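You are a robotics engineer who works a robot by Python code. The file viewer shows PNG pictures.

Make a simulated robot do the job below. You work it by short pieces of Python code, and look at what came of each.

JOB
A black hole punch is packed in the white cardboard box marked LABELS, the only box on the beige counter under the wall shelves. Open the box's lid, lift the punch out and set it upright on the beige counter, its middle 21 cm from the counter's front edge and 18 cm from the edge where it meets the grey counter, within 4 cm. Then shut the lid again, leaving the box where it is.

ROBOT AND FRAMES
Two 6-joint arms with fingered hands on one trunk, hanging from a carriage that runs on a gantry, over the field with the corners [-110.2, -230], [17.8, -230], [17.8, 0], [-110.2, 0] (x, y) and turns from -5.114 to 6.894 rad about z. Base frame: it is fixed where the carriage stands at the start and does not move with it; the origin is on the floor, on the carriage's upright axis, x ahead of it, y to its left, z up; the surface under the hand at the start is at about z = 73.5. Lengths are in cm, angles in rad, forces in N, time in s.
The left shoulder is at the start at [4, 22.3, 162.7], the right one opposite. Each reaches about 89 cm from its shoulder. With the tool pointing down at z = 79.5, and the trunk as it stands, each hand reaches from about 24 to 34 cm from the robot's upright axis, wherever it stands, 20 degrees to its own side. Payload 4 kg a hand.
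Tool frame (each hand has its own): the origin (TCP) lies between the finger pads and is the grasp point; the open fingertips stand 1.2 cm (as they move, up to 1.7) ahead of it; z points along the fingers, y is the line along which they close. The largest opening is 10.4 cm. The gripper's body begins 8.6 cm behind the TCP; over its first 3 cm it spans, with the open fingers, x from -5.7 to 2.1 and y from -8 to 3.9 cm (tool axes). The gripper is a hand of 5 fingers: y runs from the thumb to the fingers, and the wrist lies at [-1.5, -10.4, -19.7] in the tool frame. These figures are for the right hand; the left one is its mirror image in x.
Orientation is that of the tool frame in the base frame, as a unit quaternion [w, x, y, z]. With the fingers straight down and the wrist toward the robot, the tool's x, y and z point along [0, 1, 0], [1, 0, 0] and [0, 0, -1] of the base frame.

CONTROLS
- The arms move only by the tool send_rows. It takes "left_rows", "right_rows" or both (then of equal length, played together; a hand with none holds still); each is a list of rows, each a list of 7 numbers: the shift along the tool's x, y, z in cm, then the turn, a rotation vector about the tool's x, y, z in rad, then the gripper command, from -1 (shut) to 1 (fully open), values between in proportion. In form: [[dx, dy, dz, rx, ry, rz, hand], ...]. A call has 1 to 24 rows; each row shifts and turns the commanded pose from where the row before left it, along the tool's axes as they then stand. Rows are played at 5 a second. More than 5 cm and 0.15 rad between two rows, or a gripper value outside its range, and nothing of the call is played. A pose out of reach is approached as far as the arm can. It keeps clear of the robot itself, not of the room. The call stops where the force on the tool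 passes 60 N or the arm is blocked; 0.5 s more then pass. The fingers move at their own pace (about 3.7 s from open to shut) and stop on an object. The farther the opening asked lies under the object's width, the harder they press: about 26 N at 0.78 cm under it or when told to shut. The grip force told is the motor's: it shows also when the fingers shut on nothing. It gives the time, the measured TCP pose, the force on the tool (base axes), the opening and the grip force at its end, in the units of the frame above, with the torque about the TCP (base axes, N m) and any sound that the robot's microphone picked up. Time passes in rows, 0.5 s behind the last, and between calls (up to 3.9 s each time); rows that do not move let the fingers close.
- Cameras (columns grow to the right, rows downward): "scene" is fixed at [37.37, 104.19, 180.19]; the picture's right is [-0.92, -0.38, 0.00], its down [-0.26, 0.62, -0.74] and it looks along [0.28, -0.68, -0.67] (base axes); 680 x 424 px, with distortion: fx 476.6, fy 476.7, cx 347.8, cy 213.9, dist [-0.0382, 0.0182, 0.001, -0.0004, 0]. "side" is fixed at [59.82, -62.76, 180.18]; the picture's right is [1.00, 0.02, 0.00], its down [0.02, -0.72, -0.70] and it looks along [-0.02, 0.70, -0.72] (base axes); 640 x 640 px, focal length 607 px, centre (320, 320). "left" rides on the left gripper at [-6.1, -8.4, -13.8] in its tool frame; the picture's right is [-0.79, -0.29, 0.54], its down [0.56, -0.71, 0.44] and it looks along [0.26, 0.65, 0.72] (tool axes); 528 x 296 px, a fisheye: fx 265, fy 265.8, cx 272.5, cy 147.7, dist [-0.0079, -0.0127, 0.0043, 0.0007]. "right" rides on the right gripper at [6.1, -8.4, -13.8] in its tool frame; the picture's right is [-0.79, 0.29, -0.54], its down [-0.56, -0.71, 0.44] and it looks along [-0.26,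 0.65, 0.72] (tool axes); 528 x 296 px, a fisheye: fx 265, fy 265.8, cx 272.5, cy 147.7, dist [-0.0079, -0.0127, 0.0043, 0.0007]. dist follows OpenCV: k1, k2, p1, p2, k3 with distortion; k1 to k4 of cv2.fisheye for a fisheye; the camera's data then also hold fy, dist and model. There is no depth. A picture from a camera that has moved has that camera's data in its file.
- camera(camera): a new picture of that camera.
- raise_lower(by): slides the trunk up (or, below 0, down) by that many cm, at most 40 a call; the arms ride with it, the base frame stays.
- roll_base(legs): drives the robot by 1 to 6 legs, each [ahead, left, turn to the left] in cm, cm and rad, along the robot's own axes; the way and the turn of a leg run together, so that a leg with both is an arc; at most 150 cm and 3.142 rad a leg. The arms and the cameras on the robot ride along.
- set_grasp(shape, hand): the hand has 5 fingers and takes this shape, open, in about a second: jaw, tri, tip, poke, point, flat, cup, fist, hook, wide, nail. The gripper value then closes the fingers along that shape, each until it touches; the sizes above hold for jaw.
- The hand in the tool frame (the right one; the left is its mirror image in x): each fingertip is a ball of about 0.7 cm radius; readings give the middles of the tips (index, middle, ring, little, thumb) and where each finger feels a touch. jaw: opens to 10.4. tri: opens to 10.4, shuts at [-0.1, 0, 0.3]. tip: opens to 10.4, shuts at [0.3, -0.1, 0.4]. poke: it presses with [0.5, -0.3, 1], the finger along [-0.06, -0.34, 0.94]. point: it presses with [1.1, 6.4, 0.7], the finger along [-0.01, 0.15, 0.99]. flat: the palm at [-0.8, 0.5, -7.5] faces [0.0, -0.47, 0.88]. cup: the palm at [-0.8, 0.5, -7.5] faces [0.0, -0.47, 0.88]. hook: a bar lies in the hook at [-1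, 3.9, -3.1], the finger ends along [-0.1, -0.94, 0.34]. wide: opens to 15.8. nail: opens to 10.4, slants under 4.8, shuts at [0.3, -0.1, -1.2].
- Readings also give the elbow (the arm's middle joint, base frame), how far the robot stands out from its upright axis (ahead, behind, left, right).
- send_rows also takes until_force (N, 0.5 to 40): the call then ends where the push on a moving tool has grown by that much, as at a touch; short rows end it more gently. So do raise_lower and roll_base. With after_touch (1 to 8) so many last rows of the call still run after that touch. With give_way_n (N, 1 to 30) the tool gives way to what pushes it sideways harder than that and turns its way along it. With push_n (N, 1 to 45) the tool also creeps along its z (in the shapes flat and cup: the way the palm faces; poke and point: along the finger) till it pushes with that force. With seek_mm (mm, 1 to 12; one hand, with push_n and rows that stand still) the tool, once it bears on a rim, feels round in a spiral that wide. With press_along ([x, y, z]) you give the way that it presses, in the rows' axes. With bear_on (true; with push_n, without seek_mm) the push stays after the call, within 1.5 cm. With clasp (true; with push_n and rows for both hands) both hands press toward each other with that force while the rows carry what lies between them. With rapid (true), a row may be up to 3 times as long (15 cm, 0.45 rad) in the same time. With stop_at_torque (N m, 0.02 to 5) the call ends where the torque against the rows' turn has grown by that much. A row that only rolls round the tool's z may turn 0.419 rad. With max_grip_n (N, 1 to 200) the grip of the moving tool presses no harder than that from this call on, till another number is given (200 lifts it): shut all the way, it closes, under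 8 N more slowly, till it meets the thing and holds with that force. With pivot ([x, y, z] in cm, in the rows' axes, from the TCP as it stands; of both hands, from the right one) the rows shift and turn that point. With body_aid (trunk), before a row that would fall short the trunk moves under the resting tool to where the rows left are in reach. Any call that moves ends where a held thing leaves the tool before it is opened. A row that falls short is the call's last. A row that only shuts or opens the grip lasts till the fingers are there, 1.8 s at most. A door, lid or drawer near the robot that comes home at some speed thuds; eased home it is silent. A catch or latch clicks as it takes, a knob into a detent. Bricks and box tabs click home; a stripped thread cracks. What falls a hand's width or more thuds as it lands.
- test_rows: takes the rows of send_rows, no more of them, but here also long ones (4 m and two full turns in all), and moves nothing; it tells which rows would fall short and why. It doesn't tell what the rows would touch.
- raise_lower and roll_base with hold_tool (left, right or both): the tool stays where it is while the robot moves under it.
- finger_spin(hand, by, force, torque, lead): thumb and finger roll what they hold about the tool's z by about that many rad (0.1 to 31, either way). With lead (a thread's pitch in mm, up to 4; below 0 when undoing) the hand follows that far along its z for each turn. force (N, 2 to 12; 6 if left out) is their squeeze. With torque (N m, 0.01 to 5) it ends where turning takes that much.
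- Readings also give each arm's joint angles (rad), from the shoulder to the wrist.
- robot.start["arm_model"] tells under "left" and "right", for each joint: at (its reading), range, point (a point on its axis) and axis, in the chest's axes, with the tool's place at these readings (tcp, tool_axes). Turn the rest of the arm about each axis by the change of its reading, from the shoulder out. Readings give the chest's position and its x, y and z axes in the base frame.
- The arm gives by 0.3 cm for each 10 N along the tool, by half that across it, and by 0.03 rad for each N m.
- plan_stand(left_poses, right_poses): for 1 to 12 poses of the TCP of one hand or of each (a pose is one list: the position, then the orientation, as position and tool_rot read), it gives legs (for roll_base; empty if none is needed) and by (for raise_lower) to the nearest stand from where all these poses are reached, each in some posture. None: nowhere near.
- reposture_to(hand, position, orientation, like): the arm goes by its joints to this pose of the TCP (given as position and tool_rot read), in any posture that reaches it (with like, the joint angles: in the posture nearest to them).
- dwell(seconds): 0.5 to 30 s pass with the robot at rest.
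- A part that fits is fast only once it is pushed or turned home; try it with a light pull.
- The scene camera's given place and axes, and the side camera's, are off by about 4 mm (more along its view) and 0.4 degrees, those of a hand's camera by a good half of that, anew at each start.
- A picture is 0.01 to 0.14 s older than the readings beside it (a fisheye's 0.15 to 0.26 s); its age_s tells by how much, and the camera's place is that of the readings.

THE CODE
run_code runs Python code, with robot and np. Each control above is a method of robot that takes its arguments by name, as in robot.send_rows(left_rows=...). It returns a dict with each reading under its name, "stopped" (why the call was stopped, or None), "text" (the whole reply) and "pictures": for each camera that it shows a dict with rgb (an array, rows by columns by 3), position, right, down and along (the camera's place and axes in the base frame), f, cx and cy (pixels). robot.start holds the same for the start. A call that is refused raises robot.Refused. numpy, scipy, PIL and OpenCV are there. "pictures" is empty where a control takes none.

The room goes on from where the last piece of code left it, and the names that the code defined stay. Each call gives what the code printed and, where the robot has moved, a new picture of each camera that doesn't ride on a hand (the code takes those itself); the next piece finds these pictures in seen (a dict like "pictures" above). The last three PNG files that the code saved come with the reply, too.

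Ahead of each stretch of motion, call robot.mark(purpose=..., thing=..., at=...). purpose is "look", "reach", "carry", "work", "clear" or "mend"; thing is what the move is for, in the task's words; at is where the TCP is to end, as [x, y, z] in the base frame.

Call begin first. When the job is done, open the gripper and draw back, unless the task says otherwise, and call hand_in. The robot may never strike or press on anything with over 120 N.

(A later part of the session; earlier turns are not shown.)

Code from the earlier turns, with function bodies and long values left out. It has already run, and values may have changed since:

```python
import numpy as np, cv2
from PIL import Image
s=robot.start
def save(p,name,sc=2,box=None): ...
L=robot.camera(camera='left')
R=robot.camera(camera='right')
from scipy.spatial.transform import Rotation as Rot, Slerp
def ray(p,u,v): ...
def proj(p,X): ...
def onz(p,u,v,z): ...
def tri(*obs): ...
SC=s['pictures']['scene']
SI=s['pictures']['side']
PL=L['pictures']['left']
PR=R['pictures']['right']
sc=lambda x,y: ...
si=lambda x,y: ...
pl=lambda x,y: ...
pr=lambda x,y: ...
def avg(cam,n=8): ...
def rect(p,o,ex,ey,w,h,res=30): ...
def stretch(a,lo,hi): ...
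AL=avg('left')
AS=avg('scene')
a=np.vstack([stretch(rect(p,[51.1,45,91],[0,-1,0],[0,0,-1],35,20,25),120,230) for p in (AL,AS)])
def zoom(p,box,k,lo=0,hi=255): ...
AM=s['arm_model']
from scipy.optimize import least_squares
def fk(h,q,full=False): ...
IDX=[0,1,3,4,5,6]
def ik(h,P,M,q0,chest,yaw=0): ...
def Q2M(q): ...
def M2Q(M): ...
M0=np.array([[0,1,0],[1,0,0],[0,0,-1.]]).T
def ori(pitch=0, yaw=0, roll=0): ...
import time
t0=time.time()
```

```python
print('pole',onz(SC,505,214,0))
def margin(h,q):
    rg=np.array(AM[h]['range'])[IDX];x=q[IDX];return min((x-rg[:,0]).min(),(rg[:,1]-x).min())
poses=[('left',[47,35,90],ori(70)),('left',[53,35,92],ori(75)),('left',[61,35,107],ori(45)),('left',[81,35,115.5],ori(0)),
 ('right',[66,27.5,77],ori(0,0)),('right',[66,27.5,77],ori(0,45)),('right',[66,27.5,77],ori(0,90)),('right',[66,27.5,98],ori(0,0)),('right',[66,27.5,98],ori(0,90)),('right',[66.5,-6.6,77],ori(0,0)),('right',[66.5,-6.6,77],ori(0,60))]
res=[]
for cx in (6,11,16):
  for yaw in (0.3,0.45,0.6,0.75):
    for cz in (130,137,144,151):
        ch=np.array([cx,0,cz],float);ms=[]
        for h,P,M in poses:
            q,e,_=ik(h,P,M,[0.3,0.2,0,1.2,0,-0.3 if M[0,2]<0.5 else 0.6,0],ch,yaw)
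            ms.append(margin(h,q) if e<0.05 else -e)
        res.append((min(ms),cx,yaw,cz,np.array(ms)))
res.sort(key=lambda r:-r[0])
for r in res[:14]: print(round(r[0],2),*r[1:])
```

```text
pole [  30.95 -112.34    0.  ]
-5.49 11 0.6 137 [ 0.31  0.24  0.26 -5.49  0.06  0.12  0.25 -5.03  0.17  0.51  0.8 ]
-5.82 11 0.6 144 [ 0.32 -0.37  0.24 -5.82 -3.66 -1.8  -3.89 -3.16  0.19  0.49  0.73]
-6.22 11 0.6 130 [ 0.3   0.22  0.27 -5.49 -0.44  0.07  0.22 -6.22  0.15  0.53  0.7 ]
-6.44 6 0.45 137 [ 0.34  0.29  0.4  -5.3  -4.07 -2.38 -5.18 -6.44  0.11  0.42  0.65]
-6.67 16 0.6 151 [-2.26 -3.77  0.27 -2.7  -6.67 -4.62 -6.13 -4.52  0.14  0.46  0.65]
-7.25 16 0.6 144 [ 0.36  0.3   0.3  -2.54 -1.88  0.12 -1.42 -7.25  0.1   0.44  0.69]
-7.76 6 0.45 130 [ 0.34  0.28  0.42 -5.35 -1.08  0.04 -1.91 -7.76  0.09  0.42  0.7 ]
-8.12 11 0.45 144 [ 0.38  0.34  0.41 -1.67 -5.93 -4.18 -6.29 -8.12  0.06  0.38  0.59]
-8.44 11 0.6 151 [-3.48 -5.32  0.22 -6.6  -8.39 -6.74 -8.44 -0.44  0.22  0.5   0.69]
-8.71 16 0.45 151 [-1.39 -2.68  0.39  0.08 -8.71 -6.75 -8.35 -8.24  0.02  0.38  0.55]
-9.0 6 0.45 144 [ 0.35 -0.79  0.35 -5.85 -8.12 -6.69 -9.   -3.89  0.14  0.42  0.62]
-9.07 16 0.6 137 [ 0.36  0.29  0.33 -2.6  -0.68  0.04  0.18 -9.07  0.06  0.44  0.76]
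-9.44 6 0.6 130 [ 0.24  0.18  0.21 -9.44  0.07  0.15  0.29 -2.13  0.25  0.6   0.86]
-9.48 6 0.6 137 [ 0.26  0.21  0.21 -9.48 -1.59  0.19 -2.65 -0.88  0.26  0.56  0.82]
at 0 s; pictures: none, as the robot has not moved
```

```python
q=np.array(s['right_joint angles'])
for dz in (0,2,5,10,15,20):
    q,e,pts=ik('right',s['right_position'],M0,q,np.array([0,0,162.6-dz]));print(dz,q,round(e,2))
poses=[('left',[43,33,89],ori(70)),('left',[53,33,92],ori(80)),('left',[61,33,107],ori(45)),('left',[81,33,115.5],ori(0)),('left',[90,33,114],ori(0)),
 ('left',[66,27.5,77],ori(0,0)),('left',[66,27.5,77],ori(0,-90)),('left',[66,27.5,77],ori(0,90)),('left',[66,27.5,98],ori(0,0))]
for cx in (8,12,16):
  for yaw in (0,-0.2,):
    for cz in (135,142,149):
        ch=np.array([cx,0,cz],float);ms=[]
        for h,P,M in poses:
            q,e,_=ik(h,P,M,[0.3,0.2,0,1.2,0,-0.3 if M[0,2]<0.5 else 0.6,0],ch,yaw)
            ms.append(margin(h,q) if e<0.05 else -e)
        print(cx,yaw,cz,np.array(ms))
ch=np.array([14,0,142.])
for h,P,M in poses:
    q,e,pts=ik(h,P,M,[0.3,0.2,0,1.2,0,-0.3 if M[0,2]<0.5 else 0.6,0],ch,0);print(P,q,round(e,1),pts[3],pts[5])
```

```text
0 [ 0.82 -0.06  0.    0.03  2.85  0.22 -2.84] 0.01
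2 [ 0.85 -0.07  0.    0.03  2.86  0.26 -2.86] 1.31
5 [ 0.89 -0.08  0.    0.03  2.86  0.32 -2.86] 3.17
10 [ 0.97 -0.09  0.    0.03  2.86  0.44 -2.86] 6.01
15 [ 1.05 -0.11  0.    0.03  2.86  0.57 -2.86] 8.47
20 [ 1.14 -0.13  0.    0.03  2.86  0.71 -2.86] 10.52
8 0 135 [ 0.56  0.54  0.36  0.5  -2.3   0.41 -2.27  0.23  0.41]
8 0 142 [ 0.52  0.51  0.54  0.52 -2.75  0.41 -5.71 -3.38  0.41]
8 0 149 [ 0.5  -1.64  0.6   0.51 -3.84 -2.44 -9.62 -7.63  0.41]
8 -0.2 135 [0.41 0.66 0.45 0.38 0.59 0.62 0.56 0.41 0.54]
8 -0.2 142 [ 0.57  0.6   0.31  0.53  0.51  0.58 -3.14 -0.51  0.71]
8 -0.2 149 [ 0.53 -0.81  0.5   0.69 -0.35  0.31 -7.16 -4.92  0.66]
12 0 135 [0.49 0.55 0.28 0.37 0.5  0.41 0.51 0.23 0.42]
12 0 142 [ 0.53  0.51  0.47  0.51  0.46  0.41 -3.21 -0.82  0.42]
12 0 149 [ 0.5  -0.8  -0.5   0.53 -0.48  0.2  -7.24 -5.19  0.41]
12 -0.2 135 [ 0.33  0.59 -1.34  0.29  0.56  0.62  0.53  0.4   0.43]
12 -0.2 142 [ 0.52  0.59  0.21  0.45  0.7   0.58 -0.76  0.4   0.58]
12 -0.2 149 [ 0.5  -0.16  0.41  0.62  0.74  0.55 -4.89 -2.59  0.67]
16 0 135 [0.4  0.55 0.23 0.26 0.51 0.41 0.45 0.22 0.42]
16 0 142 [ 0.53  0.52  0.49  0.41  0.51  0.41 -0.81  0.25  0.42]
16 0 149 [ 0.5  -0.13 -1.71  0.55  0.51  0.41 -4.95 -2.87  0.41]
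16 -0.2 135 [ 0.26  0.49 -2.43  0.23  0.44  0.62  0.53  0.38  0.3 ]
16 -0.2 142 [0.46 0.58 0.13 0.4  0.58 0.58 0.66 0.39 0.46]
16 -0.2 149 [ 0.43  0.31  0.33  0.57  0.75  0.54 -2.72 -0.38  0.65]
[43, 33, 89] [-0.53  0.13  0.    1.24  0.1   1.16  0.04] 0.0 [  3.22  26.62 111.07] [20.9  34.5  85.94]
[53, 33, 92] [-0.27  0.12  0.    1.08  0.08  1.23  0.06] 0.0 [ 11.69  26.27 108.27] [31.77 34.5  85.15]
[61, 33, 107] [-0.39  0.32  0.    2.06 -0.3  -0.26  0.6 ] 0.0 [  8.37  33.01 110.6 ] [ 39.67  34.5  113.56]
[81, 33, 115.5] [ 0.77  0.14  0.    1.43  0.14 -1.55 -0.02] 0.0 [ 43.88  27.18 119.65] [ 70.56  34.5  135.22]
[90, 33, 114] [ 1.07  0.1   0.    0.78  0.1  -1.21 -0.08] 0.0 [ 49.54  25.8  128.34] [ 79.56  34.5  133.72]
[66, 27.5, 77] [ 0.17  0.01  0.    1.1   0.01 -0.63 -0.01] 0.0 [ 26.92  22.6  108.63] [55.56 29.   96.72]
[66, 27.5, 77] [ 0.74  0.16  0.    0.32  0.8  -1.24 -2.02] 2.0 [ 43.06  27.82 118.87] [65.6  37.21 98.05]
[66, 27.5, 77] [ 0.59 -0.15  0.    0.28 -0.87 -1.13  2.15] 0.0 [ 39.56  17.3  115.48] [64.5  17.06 96.72]
[66, 27.5, 98] [ 0.14  0.01  0.    1.83  0.01 -1.33  0.  ] 0.0 [ 25.94  22.82 108.38] [ 55.56  29.   117.72]
at 0 s; pictures: none, as the robot has not moved
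```

```python
ST=dict(s)
def upd(r):
    ST.update({k:v for k,v in r.items() if k!='pictures'});return r
def pose(h): return np.array(ST[h+'_position'],float),Q2M(ST[h+'_tool_rot'])
def to_rows(P,M,seq):
    rows=[]
    for p,m,g in seq:
        rows.append([*map(float,M.T@(np.array(p)-P)),*map(float,Rot.from_matrix(M.T@m).as_rotvec()),float(g)]);P,M=np.array(p,float),m
    return rows
def ease(n):
    w=np.array([min(1,(i+1)/2.5,(n-i)/2.5) for i in range(n)]);return np.cumsum(w)/w.sum()
def line(P0,Ma,P1,Mb,n,g,e=True):
    rv=Rot.from_matrix(Ma.T@Mb).as_rotvec()
    return [(np.array(P0)+(np.array(P1)-P0)*t,Ma@Rot.from_rotvec(rv*t).as_matrix(),g) for t in (ease(n) if e else np.arange(1,n+1)/n)]
def rows_to(h,P1,M1,n,g,e=True):
    P,M=pose(h);return to_rows(P,M,line(P,M,P1,M1,n,g,e))
def show(r,h='left'):
    print('\n'.join(l for l in r['text'].split('\n') if not l.startswith('right_' if h=='left' else 'zzz')))
ch=np.array([12,0,138.6])
poses=[([42,28,90],ori(70)),([53,28,92],ori(80)),([61,28,107],ori(45)),([81,28,115.5],ori(0)),([92,28,113],ori(-10)),
 ([66,27.5,77],ori(0,0)),([66,27.5,77],ori(0,-90)),([66,27.5,98],ori(0,-90)),([66,27.5,98],ori(0,0)),([66.5,-6.6,77],ori(0,-30)),([66.5,-6.6,77],ori(0,-90)),([66.5,-3,95],ori(0,-30))]
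for P,M in poses:
    q,e,pts=ik('left',P,M,[0.3,0.2,0,1.2,0,-0.3 if M[0,2]<0.8 else 0.6,0],ch,-0.25);print(P,q,round(e,1),pts[3],pts[5])
lr=rows_to('left',[40,29,115],ori(70),12,0.2); rr=rows_to('right',[47,-26,122],ori(10),12,1)
print(robot.test_rows(left_rows=lr,right_rows=rr)['text'])
```

```text
[42, 28, 90] [-0.78  0.06  0.    1.57  0.33  1.11 -0.2 ] 0.0 [  0.47  28.04 112.13] [19.9  29.5  86.94]
[53, 28, 92] [-0.51  0.12  0.    1.43  0.36  1.14 -0.2 ] 0.0 [  8.88  28.14 107.29] [31.77 29.5  85.15]
[61, 28, 107] [-0.69  0.77  0.    2.13 -1.09 -0.63  1.8 ] 0.0 [ 14.28  47.06 117.53] [ 39.67  29.5  113.56]
[81, 28, 115.5] [ 0.65  0.44  0.    1.67  0.29 -1.68  0.23] 0.0 [ 45.52  29.58 115.56] [ 70.56  29.5  135.22]
[92, 28, 113] [ 1.19  0.3   0.    0.63  0.12 -1.36 -0.  ] 0.0 [ 54.55  22.79 129.15] [ 85.15  29.5  134.23]
[66, 27.5, 77] [-0.04  0.25  0.    1.39  0.07 -0.73  0.3 ] 0.0 [ 25.    28.32 105.12] [55.56 29.   96.72]
[66, 27.5, 77] [ 0.41  0.43  0.    0.85  1.06 -1.39 -1.76] 0.0 [ 39.59  30.73 111.03] [67.5  37.94 96.72]
[66, 27.5, 98] [ 0.23  0.73  0.    1.66  1.36 -1.63 -1.15] 0.0 [ 35.56  40.7  114.32] [ 67.5   37.94 117.72]
[66, 27.5, 98] [-0.07  0.48  0.    2.05  0.22 -1.34  0.46] 0.0 [ 26.09  35.87 107.96] [ 55.56  29.   117.72]
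[66.5, -6.6, 77] [ 0.26 -0.33  0.    1.03 -0.23 -0.67 -0.15] 0.0 [ 29.62   7.06 107.91] [58.21 -0.08 96.72]
[66.5, -6.6, 77] [ 0.58 -0.16  0.    0.7   0.53 -1.12 -1.44] 0.0 [ 40.54   9.97 111.89] [68.    3.84 96.72]
[66.5, -3, 95] [ 0.22 -0.4   0.    1.69 -0.21 -1.29 -0.32] 0.4 [ 27.65   5.15 108.35] [ 58.53   3.91 114.63]
left hand would fall short: row 7, 8, 9, 10, 11, 12 (row 7: the arm can't take that pose from this posture; short by 0.4 cm and 0.017 rad; another posture of the arm reaches the last pose; with body_aid the robot looks for a place from which the rows are in reach)
right hand would fall short: row 1, 2, 3, 4, 5, 6, 7, 8, 9, 10, 11, 12 (row 1: joint 3, 4 at its end (1 is at the shoulder); short by 1.2 cm and 0.0 rad; another posture of the arm reaches the last pose; with body_aid the robot looks for a place from which the rows are in reach)
left fingertips at the last pose, as now bent (base frame): [[42.3, 27.9, 120.3], [42.4, 30.0, 120.4], [42.0, 32.1, 120.5], [40.2, 34.5, 120.8], [38.2, 29.0, 109.4]]
right fingertips at the last pose, as now bent (base frame): [[52.7, -24.8, 122.7], [52.9, -26.9, 122.7], [52.8, -29.0, 123.1], [52.1, -31.4, 124.8], [41.2, -25.9, 120.8]]
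at 0 s; pictures: scene, side
```

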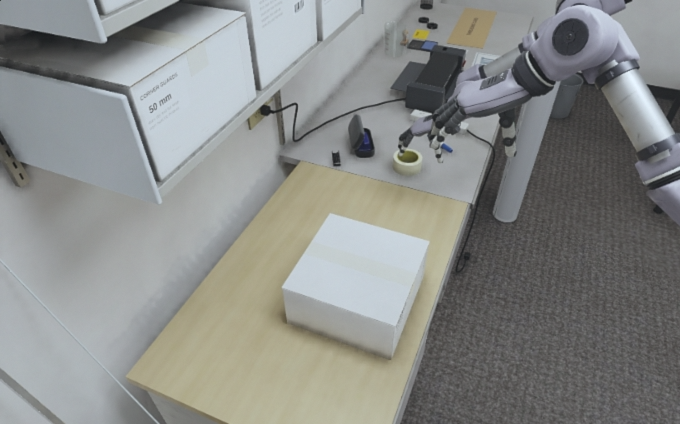

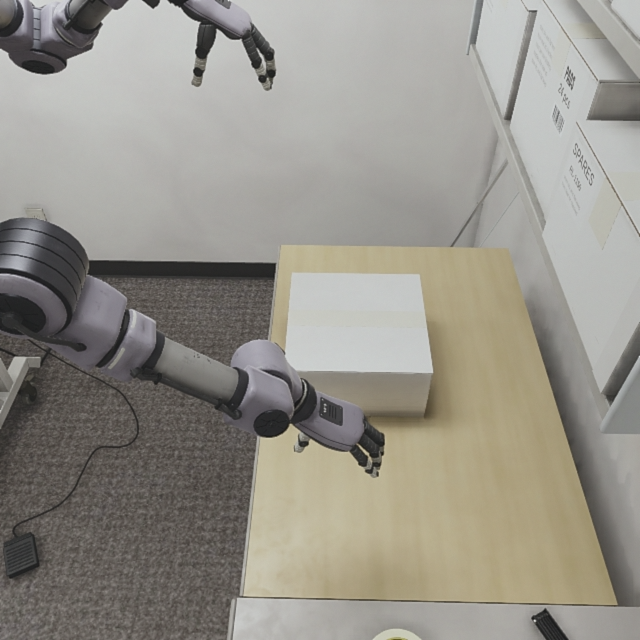

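```python
def chest():
    return np.array(ST['chest position'],float),ST['robot x, y, heading'][2]
def jpath(h,P1,M1,seed,n,g):
    ch,yaw=chest();Rz=Rot.from_euler('z',yaw).as_matrix()
    q0=np.array(ST[h+'_joint angles']);q1,e,_=ik(h,P1,M1,seed,ch,yaw);print(h,q1,round(e,2))
    seq=[]
    for t in ease(n):
        p,m=fk(h,q0+(q1-q0)*t);seq.append((Rz@p+ch,Rz@m,g))
    return seq,q1
sl,ql=jpath('left',[41,20.8,112],ori(72),[-0.3,0,0,1.2,0,1,0],14,0.2)
sr,qr=jpath('right',[48,-26,122],ori(5),[0,0.2,0,1.7,2.7,1,-2.8],14,1)
lr=to_rows(*pose('left'),sl);rr=to_rows(*pose('right'),sr)
print(np.array([x[0] for x in sl]));print(np.array([x[0] for x in sr]))
def mx(r): r=np.array(r);return np.linalg.norm(r[:,:3],axis=1).max(),np.linalg.norm(r[:,3:6],axis=1).max()
print(mx(lr),mx(rr))
print(robot.test_rows(left_rows=lr,right_rows=rr)['text'])
```

```text
left [-0.32 -0.13  0.    1.25 -0.1   0.97 -0.05] 0.0
right [-0.03  0.04  0.    2.1   2.86  1.32 -3.  ] 9.96
[[ 44.37  35.3  135.06]
 [ 46.96  34.9  133.51]
 [ 49.72  34.73 131.51]
 [ 51.85  34.77 129.39]
 [ 53.3   34.86 127.14]
 [ 54.03  34.83 124.78]
 [ 54.05  34.5  122.37]
 [ 53.4   33.74 120.  ]
 [ 52.11  32.44 117.76]
 [ 50.24  30.56 115.74]
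 [ 47.85  28.08 114.06]
 [ 44.98  25.05 112.81]
 [ 42.39  22.28 112.18]
 [ 41.    20.8  112.  ]]
[[ 61.76 -10.86  98.12]
 [ 62.56 -11.87  98.51]
 [ 63.23 -13.15  99.28]
 [ 63.5  -14.43 100.37]
 [ 63.39 -15.68 101.74]
 [ 62.87 -16.87 103.39]
 [ 61.96 -17.98 105.29]
 [ 60.65 -18.97 107.41]
 [ 58.96 -19.85 109.73]
 [ 56.91 -20.58 112.22]
 [ 54.49 -21.16 114.84]
 [ 51.73 -21.6  117.58]
 [ 49.3  -21.84 119.83]
 [ 48.01 -21.92 120.96]]
(np.float64(4.353967399837994), np.float64(0.12921712016374418)) (np.float64(3.9065801357828143), np.float64(0.03434116369217228))
right hand would fall short: row 4, 5, 6, 7, 8, 9, 10, 11, 12, 13, 14 (row 4: joint 3 at its end (1 is at the shoulder); short by 1.0 cm and 0.017 rad; another posture of the arm reaches the last pose; with body_aid the robot looks for a place from which the rows are in reach)
left fingertips at the last pose, as now bent (base frame): [[43.1, 19.7, 117.4], [43.2, 21.8, 117.5], [42.8, 23.9, 117.6], [41.0, 26.3, 117.8], [39.4, 20.8, 106.3]]
right fingertips at the last pose, as now bent (base frame): [[53.8, -22.1, 121.4], [53.5, -24.1, 121.7], [52.9, -26.0, 122.5], [51.8, -27.9, 124.6], [42.3, -20.7, 119.9]]
at 0 s; pictures: scene, side
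```

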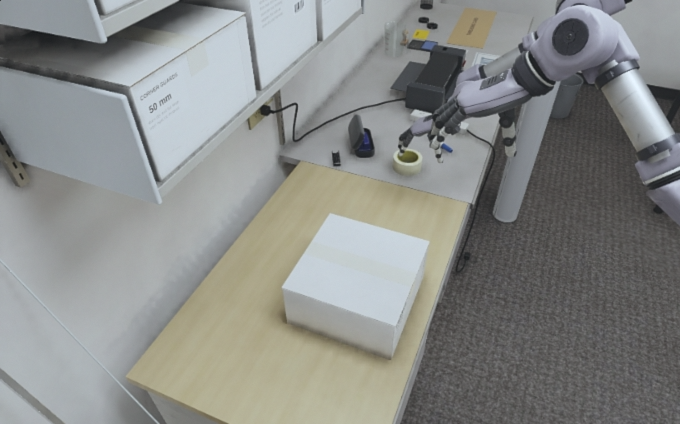

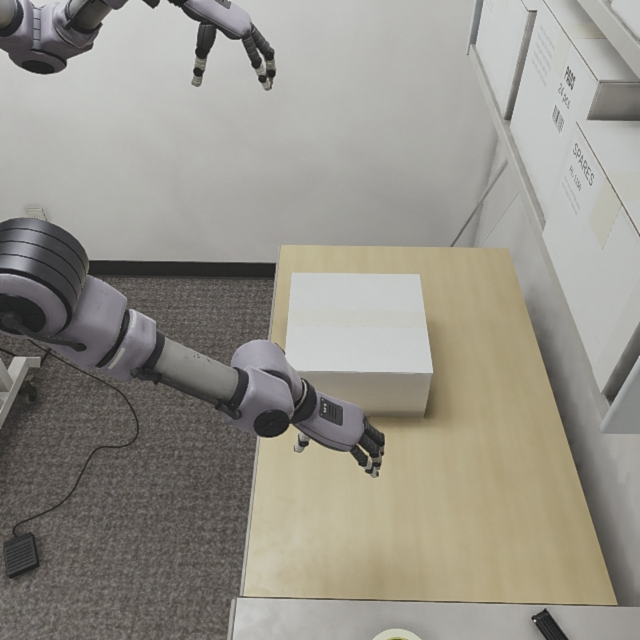

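```python
q,e,_=ik('right',[46,-27,122],ori(15),[0,0,0,1.7,0,-1,0],*chest());print(q,e)
robot.mark(purpose='clear',thing='beige counter',at=[46,-27,122])
r=upd(robot.reposture_to(hand='right',position=[46,-27,122],orientation=M2Q(ori(15)),like=[float(x) for x in q]));print(r['text'])
sl,ql=jpath('left',[42,27,112],ori(72),[-0.3,0,0,1.2,0,1,0],14,0.2)
lr=to_rows(*pose('left'),sl);print(mx(lr))
print(robot.test_rows(left_rows=lr)['text'])
```

```text
[-0.16 -0.    0.    2.16 -0.   -1.09  0.  ] 1.800861204850548e-11
time: 4.0
left_position: [43.16, 35.46, 135.94]
left_tool_rot: [0.0, 0.707, 0.707, 0.0]
left_force: [0.1, 0.1, -0.5]
left_torque: [0.01, 0.05, 0.02]
left_finger_gap: 10.4
left_grip_force: 0.1
left_shape: jaw
left_fingertips: [[-1.05, 5.81, 0.26], [1.05, 5.91, 0.4], [3.17, 5.92, 0.02], [5.5, 5.49, -1.77], [0.01, -5.91, 0.23]]
left_joint angles: [0.026, 0.766, 0.0, 2.41, 0.602, -1.62, 0.545]
left_elbow: [7.68, 46.21, 138.06]
right_position: [45.9, -26.97, 122.03]
right_tool_rot: [0.092, 0.702, 0.7, 0.094]
right_force: [0.4, -0.2, -0.4]
right_torque: [-0.01, -0.03, 0.0]
right_finger_gap: 10.38
right_grip_force: 0.1
right_shape: jaw
right_fingertips: [[1.12, 5.79, 0.27], [-1.01, 5.9, 0.41], [-3.09, 5.94, 0.01], [-5.55, 5.58, -1.72], [-0.01, -5.94, 0.19]]
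right_joint angles: [-0.164, -0.003, 0.0, 2.162, -0.002, -1.091, 0.002]
right_elbow: [1.21, -22.21, 128.46]
trunk travel left (down, up): [-80.0, 0.0]
robot x, y, heading: [-0.03, 0.04, 0.003]
stands out: [53.0, 9.4, 54.2, 33.2]
chest position: [-0.11, -0.03, 162.63]
chest axes: [[1.0, 0.0, -0.0001], [0.0, 1.0, -0.0001], [0.0001, 0.0001, 1.0]]
left [-0.29 -0.    0.    1.23 -0.    0.96  0.  ] 0.0
(np.float64(3.920500314102425), np.float64(0.12727443919884004))
every row is in reach
left fingertips at the last pose, as now bent (base frame): [[44.1, 25.9, 117.4], [44.2, 28.0, 117.5], [43.8, 30.1, 117.6], [42.0, 32.5, 117.8], [40.4, 27.0, 106.3]]
at 4 s; pictures: scene, side
```

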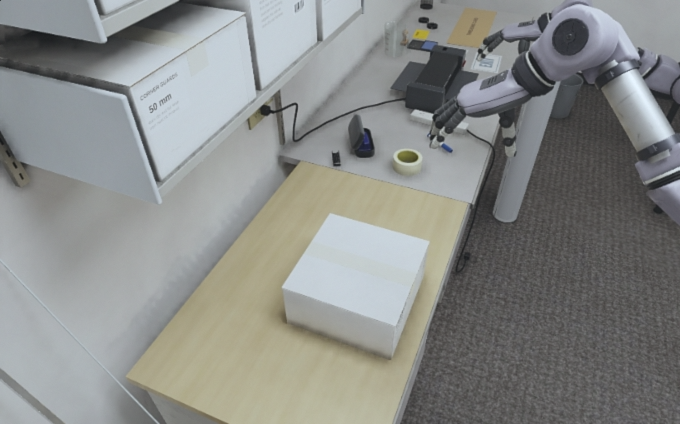

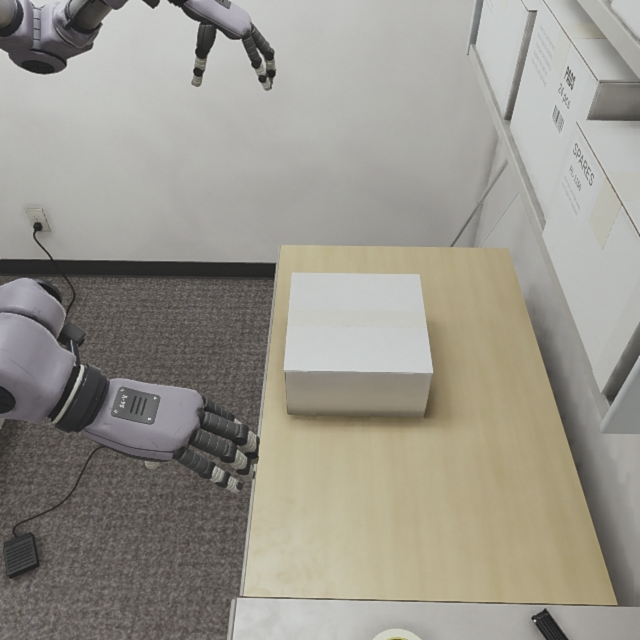

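```python
AI=avg('side');AR=avg('right')
zoom(AI,(275,355,335,425),14,60,230).save('a.png')
zoom(AI,(385,355,445,425),14,60,230).save('b.png')
save(AR,'c.png',2)
```

```text
at 4 s; pictures: a.png, b.png, c.png
```

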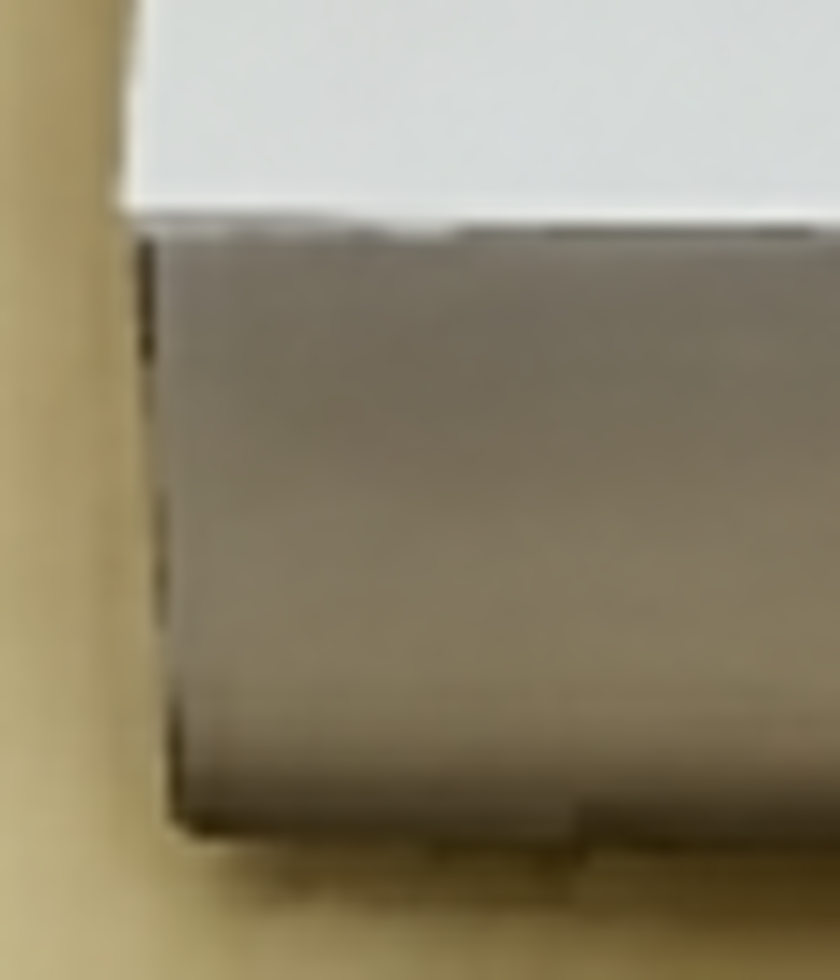

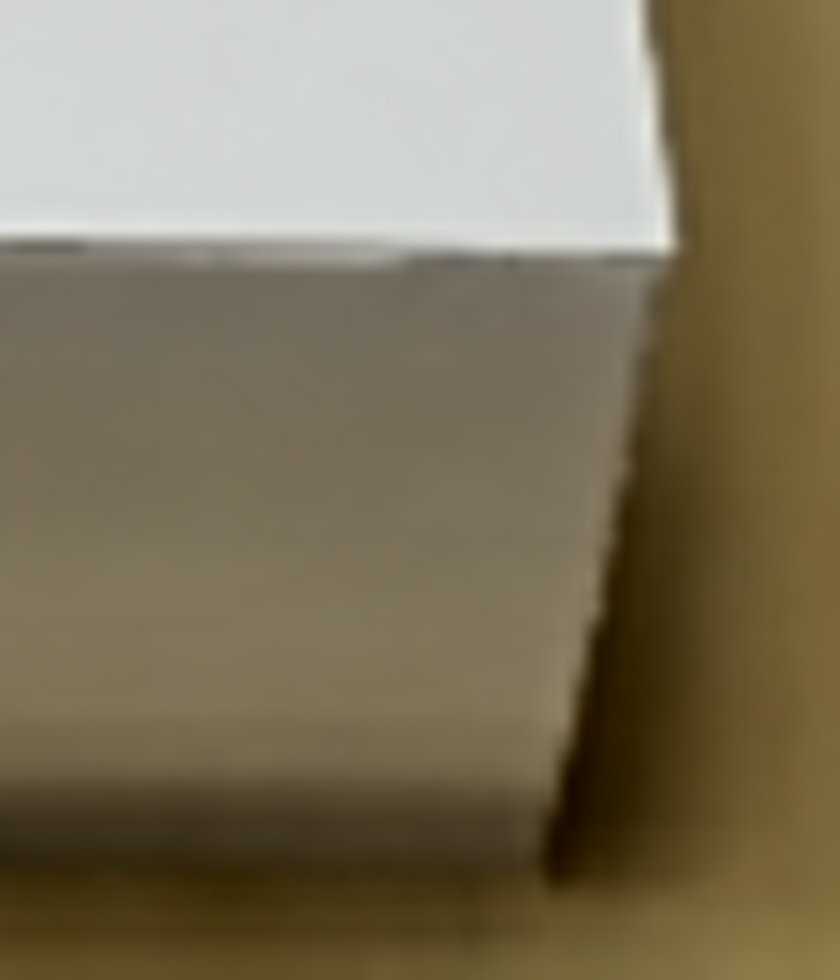

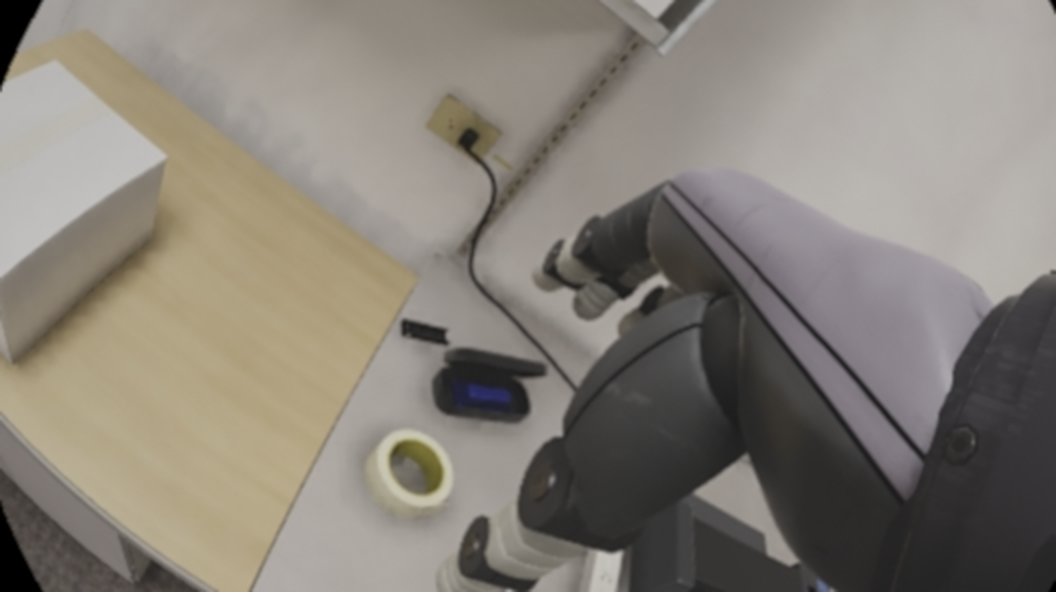

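```python
robot.mark(purpose='reach',thing="box's lid",at=[42,27,90])
r=upd(robot.send_rows(left_rows=lr));print(r['stopped'],r['left_position'],r['left_joint angles'])
if not r['stopped']:
    r=upd(robot.roll_base(legs=[[12,0,0]],hold_tool='left'));print(r['stopped'],r['left_position'])
    A1=avg('left',4)
    r=upd(robot.raise_lower(by=-22));show(r)
    A2=avg('left');save(A1,'a.png',2);save(A2,'b.png',2.5)
```

```text
None [42.0, 27.1, 111.92] [-0.293, -0.002, 0.0, 1.229, 0.002, 0.967, -0.007]
None [41.99, 27.08, 111.92]
time: 13.3
left_position: [42.05, 27.05, 90.02]
left_tool_rot: [0.414, 0.572, 0.572, 0.416]
left_force: [-0.1, 0.2, 0.2]
left_torque: [0.02, -0.02, -0.02]
left_finger_gap: 6.25
left_grip_force: 0.1
left_shape: jaw
left_fingertips: [[-0.9, 3.77, 0.4], [1.03, 3.86, 0.4], [2.97, 3.71, -0.04], [5.1, 3.87, -1.24], [-0.04, -3.94, 0.36]]
left_joint angles: [-0.565, -0.002, 0.0, 1.36, 0.0, 1.107, -0.005]
left_elbow: [0.18, 22.33, 109.97]
trunk travel left (down, up): [-58.0, 22.0]
robot x, y, heading: [12.2, -0.08, -0.001]
stands out: [53.0, 18.8, 33.2, 33.2]
chest position: [12.03, -0.12, 140.68]
chest axes: [[1.0, 0.0, -0.0001], [0.0, 1.0, 0.0], [0.0001, 0.0, 1.0]]
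at 13 s; pictures: scene, side, a.png, b.png
```

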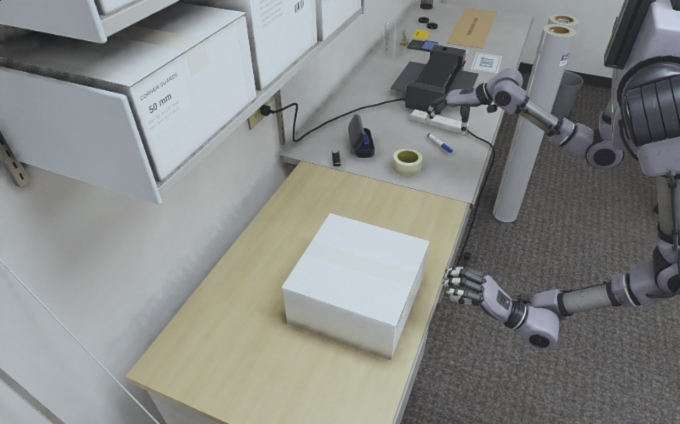

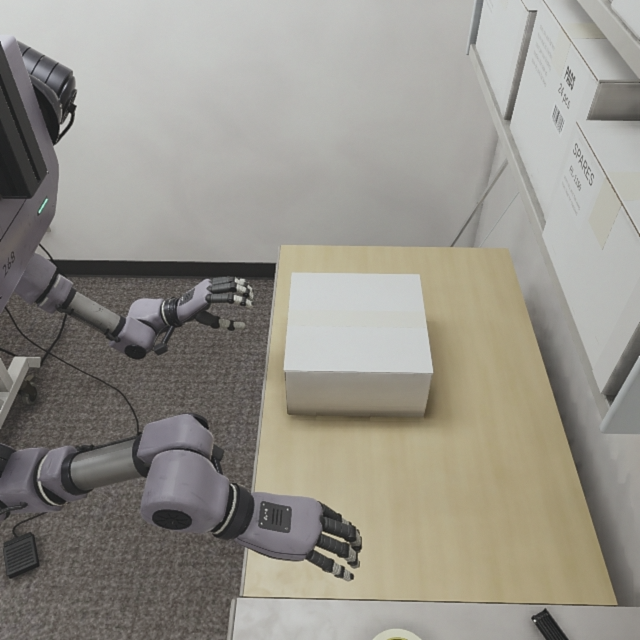

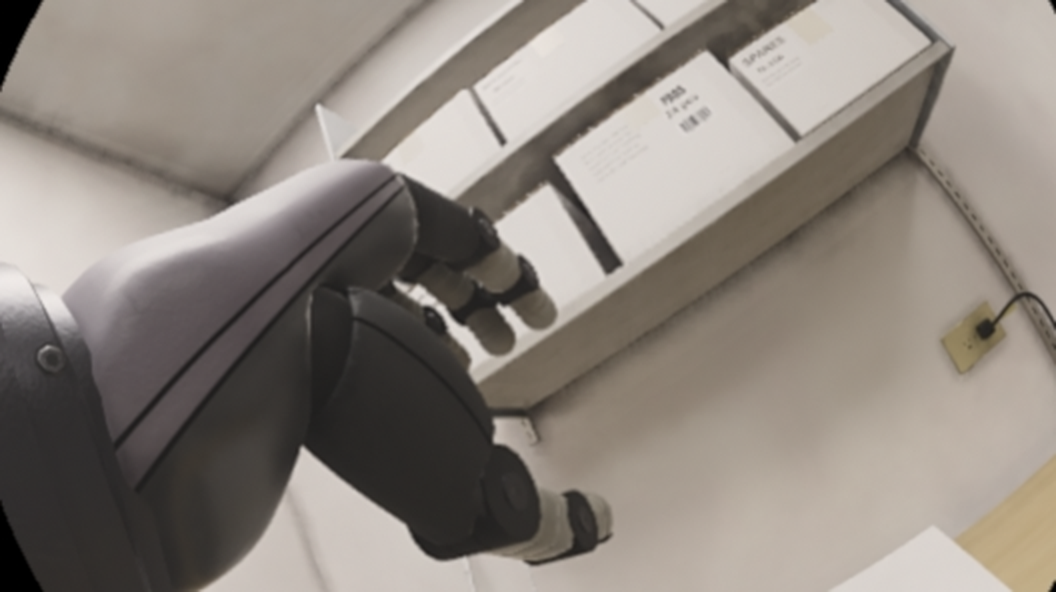

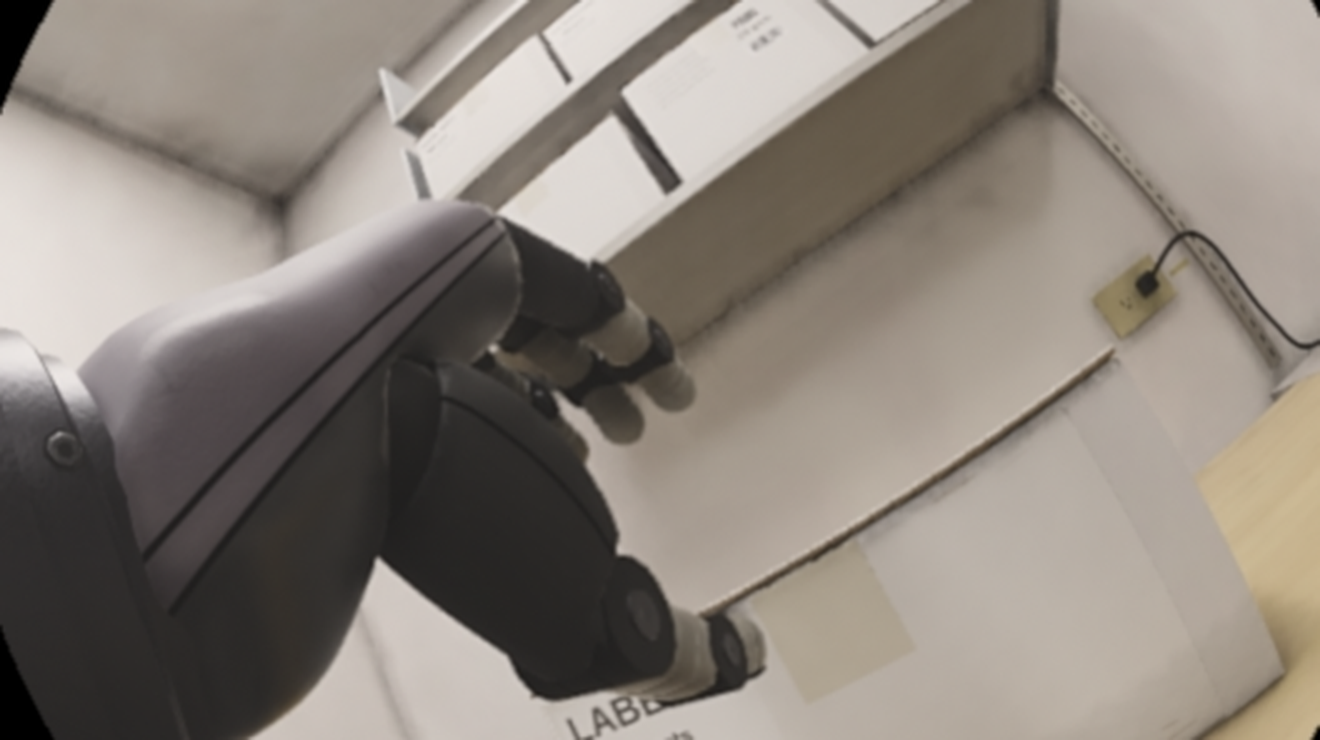

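```python
zoom(A2,(400,120,480,190),13,60,220).save('a.png')
zoom(A2,(265,195,375,290),10,60,220).save('b.png')
im=stretch(rect(A2,[51.2,35,92],[0,-1,0],[0,0,-1],25,20,45),60,220)
Image.fromarray(im).save('c.png')
print(A2['position'])
def onx(p,u,v,x):
    o,d=ray(p,u,v); return o+d*(x-o[0])/d[0]
for y in (30,27,22,18,14):
    a=rect(A2,[51.2,y+1,89.5],[0,-1,0],[0,0,-1],2,2.5,10).mean(1)
    print(y,a[:,0].round().astype(int),(a[:,0]-a[:,2]).round().astype(int))
```

```text
[26.22 20.8  86.26]
30 [174 175 175 176 176 176 177 178 178 179 179 179 183 192 183 137  91  81 117 148 158 159 160 161 163] [21 21 21 21 21 21 21 21 22 22 21 21 21 22 25 28 27 21 18 19 21 23 24 24 24]
27 [177 177 178 179 179 180 180 181 181 182 183 183 185 192 185 139  92  71  94 136 156 158 158 160 162] [22 22 22 22 22 22 22 22 22 22 22 22 21 22 25 28 28 23 20 23 27 29 29 29 29]
22 [178 179 180 181 181 182 183 183 184 185 185 185 186 191 192 156 107  79  92 129 145 150 153 157 166] [22 22 22 22 22 22 22 22 22 22 22 22 22 22 24 28 30 24 17 14 14 15 16 17 18]
18 [178 179 180 181 181 182 182 183 183 184 184 185 185 189 196 168 115  77  73 107 129 136 143 153 162] [22 22 22 22 22 22 22 22 22 22 22 22 21 21 22 26 29 24 16 13 13 14 15 16 17]
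14 [175 175 176 176 176 176 176 176 177 177 177 177 176 179 189 177 130  99  95 118 134 144 152 158 164] [21 21 21 21 21 21 21 21 21 21 21 21 20 20 21 26 31 31 24 18 16 16 17 17 17]
at 13 s; pictures: a.png, b.png, c.png
```

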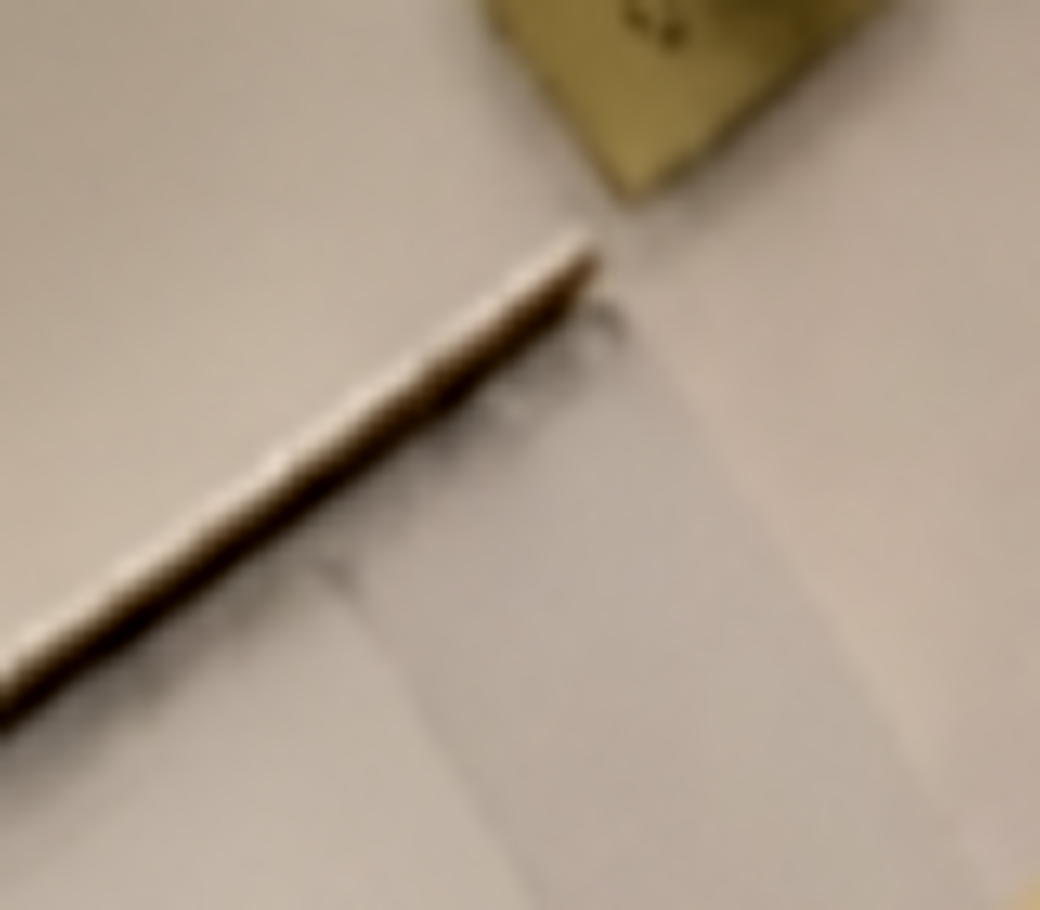

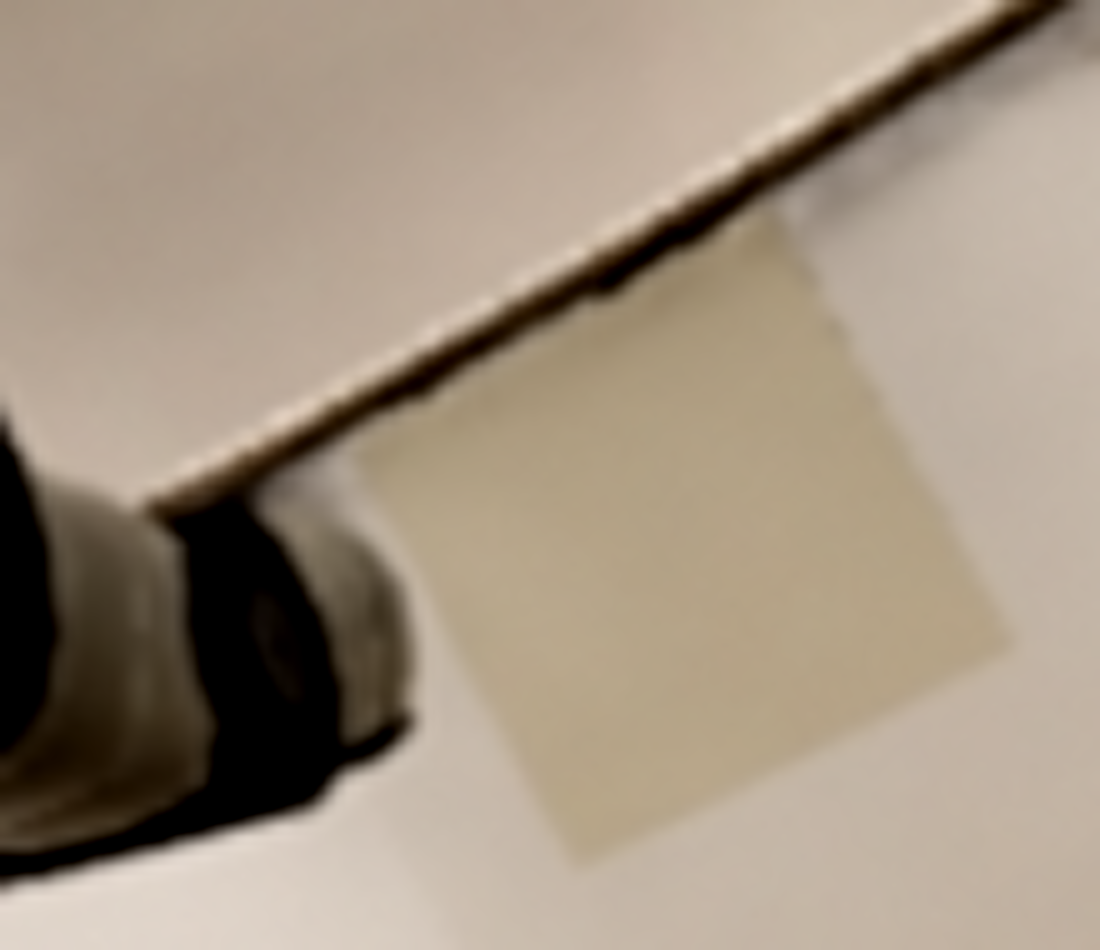

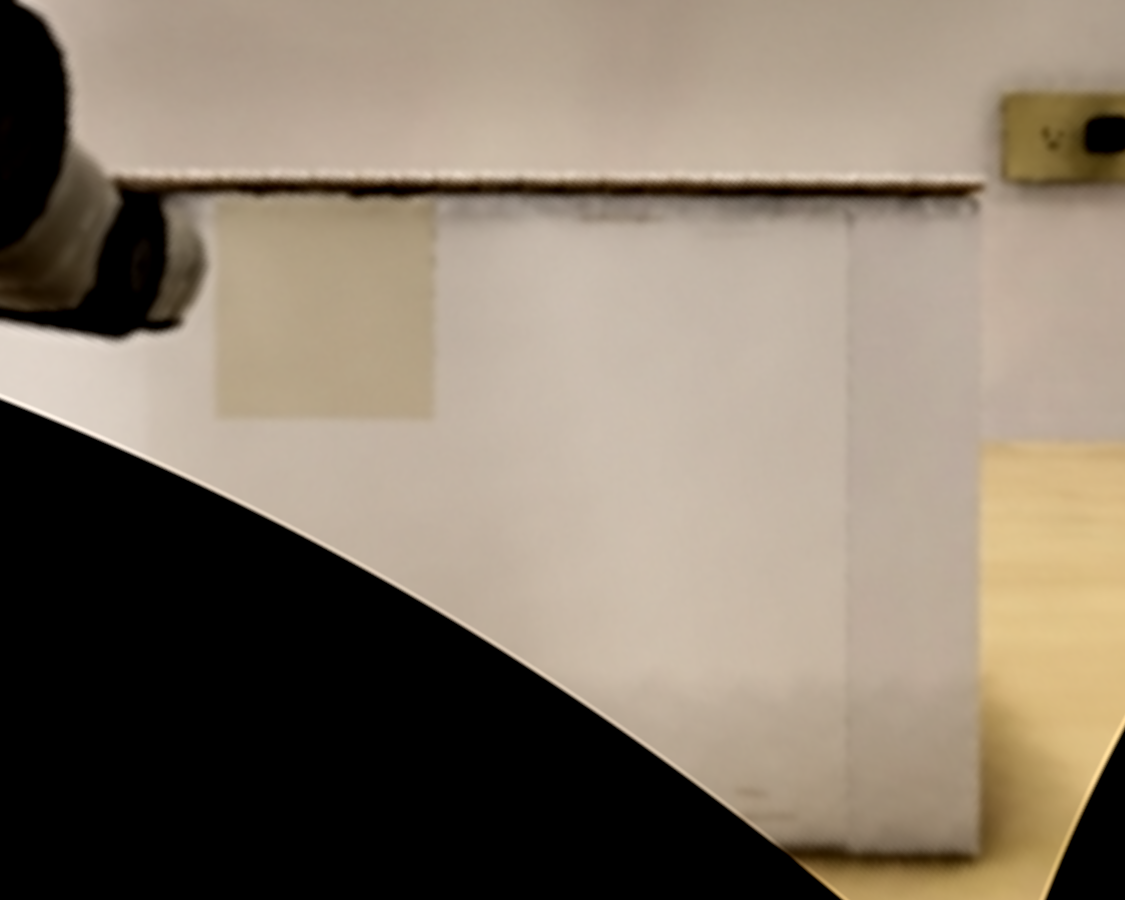

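```python
def tips(h='left'):
    P,M=pose(h);return P+np.array(ST[h+'_fingertips'])@M.T
TH=np.array(ST['left_fingertips'][4])
M=ori(70);P1=np.array([49.4,27.0,87.9])-M@TH
robot.mark(purpose='reach',thing="box's lid",at=[float(x) for x in P1+[1,0,0]])
r=upd(robot.send_rows(left_rows=rows_to('left',P1,M,6,0.2)));show(r);print(tips())
A3=avg('left')
def over(p,box,k,pts,lo=40,hi=230,rad=None):
    im=np.array(zoom(p,box,k,lo,hi))
    for X in np.atleast_2d(pts):
        u,v=proj(p,X)[0];c=(int((u-box[0])*k),int((v-box[1])*k))
        cv2.drawMarker(im,c,(255,0,0),cv2.MARKER_CROSS,12,1)
        if rad: cv2.circle(im,c,int(rad*p['f']/np.linalg.norm(X-p['position'])*k),(255,0,0),1)
    return Image.fromarray(im)
over(A3,(220,120,370,296),6,tips(),rad=0.7).save('a.png')
Image.fromarray(stretch(rect(A3,[51.1,35,92],[0,-1,0],[0,0,-1],25,20,45),40,220)).save('c.png')
for y in (24,22,18,14):
    a=rect(A3,[51.1,y+1,89.5],[0,-1,0],[0,0,-1],2,2.5,10).mean(1)
    print(y,a[:,0].round().astype(int))
```

```text
time: 14.9
left_position: [50.35, 26.99, 91.62]
left_tool_rot: [0.407, 0.578, 0.58, 0.405]
left_force: [-0.5, 0.1, -0.2]
left_torque: [0.01, 0.0, -0.05]
left_finger_gap: 6.25
left_grip_force: 0.0
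left_shape: jaw
left_fingertips: [[-0.9, 3.77, 0.4], [1.03, 3.86, 0.4], [2.97, 3.71, -0.04], [5.1, 3.87, -1.24], [-0.04, -3.94, 0.36]]
left_joint angles: [-0.433, -0.002, 0.0, 1.414, 0.0, 0.888, 0.002]
left_elbow: [4.5, 22.25, 108.09]
left joints allow a turn about the tool's z of: [2.967, -0.698]
trunk travel left (down, up): [-58.0, 22.0]
robot x, y, heading: [12.2, -0.08, -0.001]
stands out: [53.0, 14.4, 33.2, 33.2]
chest position: [11.99, -0.02, 140.72]
chest axes: [[1.0, 0.0, 0.0], [0.0, 1.0, 0.0001], [0.0, -0.0001, 1.0]]
[[52.01 26.1  95.03]
 [52.04 28.03 95.11]
 [51.57 29.97 95.11]
 [50.5  32.11 95.66]
 [49.35 26.93 87.79]]
24 [180 181 182 182 183 184 184 184 185 189 132  85  63  54  87  94 102 117 132 140 146 150 151 152 153]
22 [180 180 181 181 182 182 183 183 183 196 153  99  73  57 100 107 114 133 145 155 165 168 169 170 171]
18 [178 179 179 179 180 180 180 180 180 191 164 100  82  48  83  95 103 124 146 158 163 165 166 168 169]
14 [125 112 125 134 143 151 157 160 162 173 182 117 123 141 109 114 128 149 160 165 167 168 169 169 170]
at 15 s; pictures: scene, side, a.png, c.png
```

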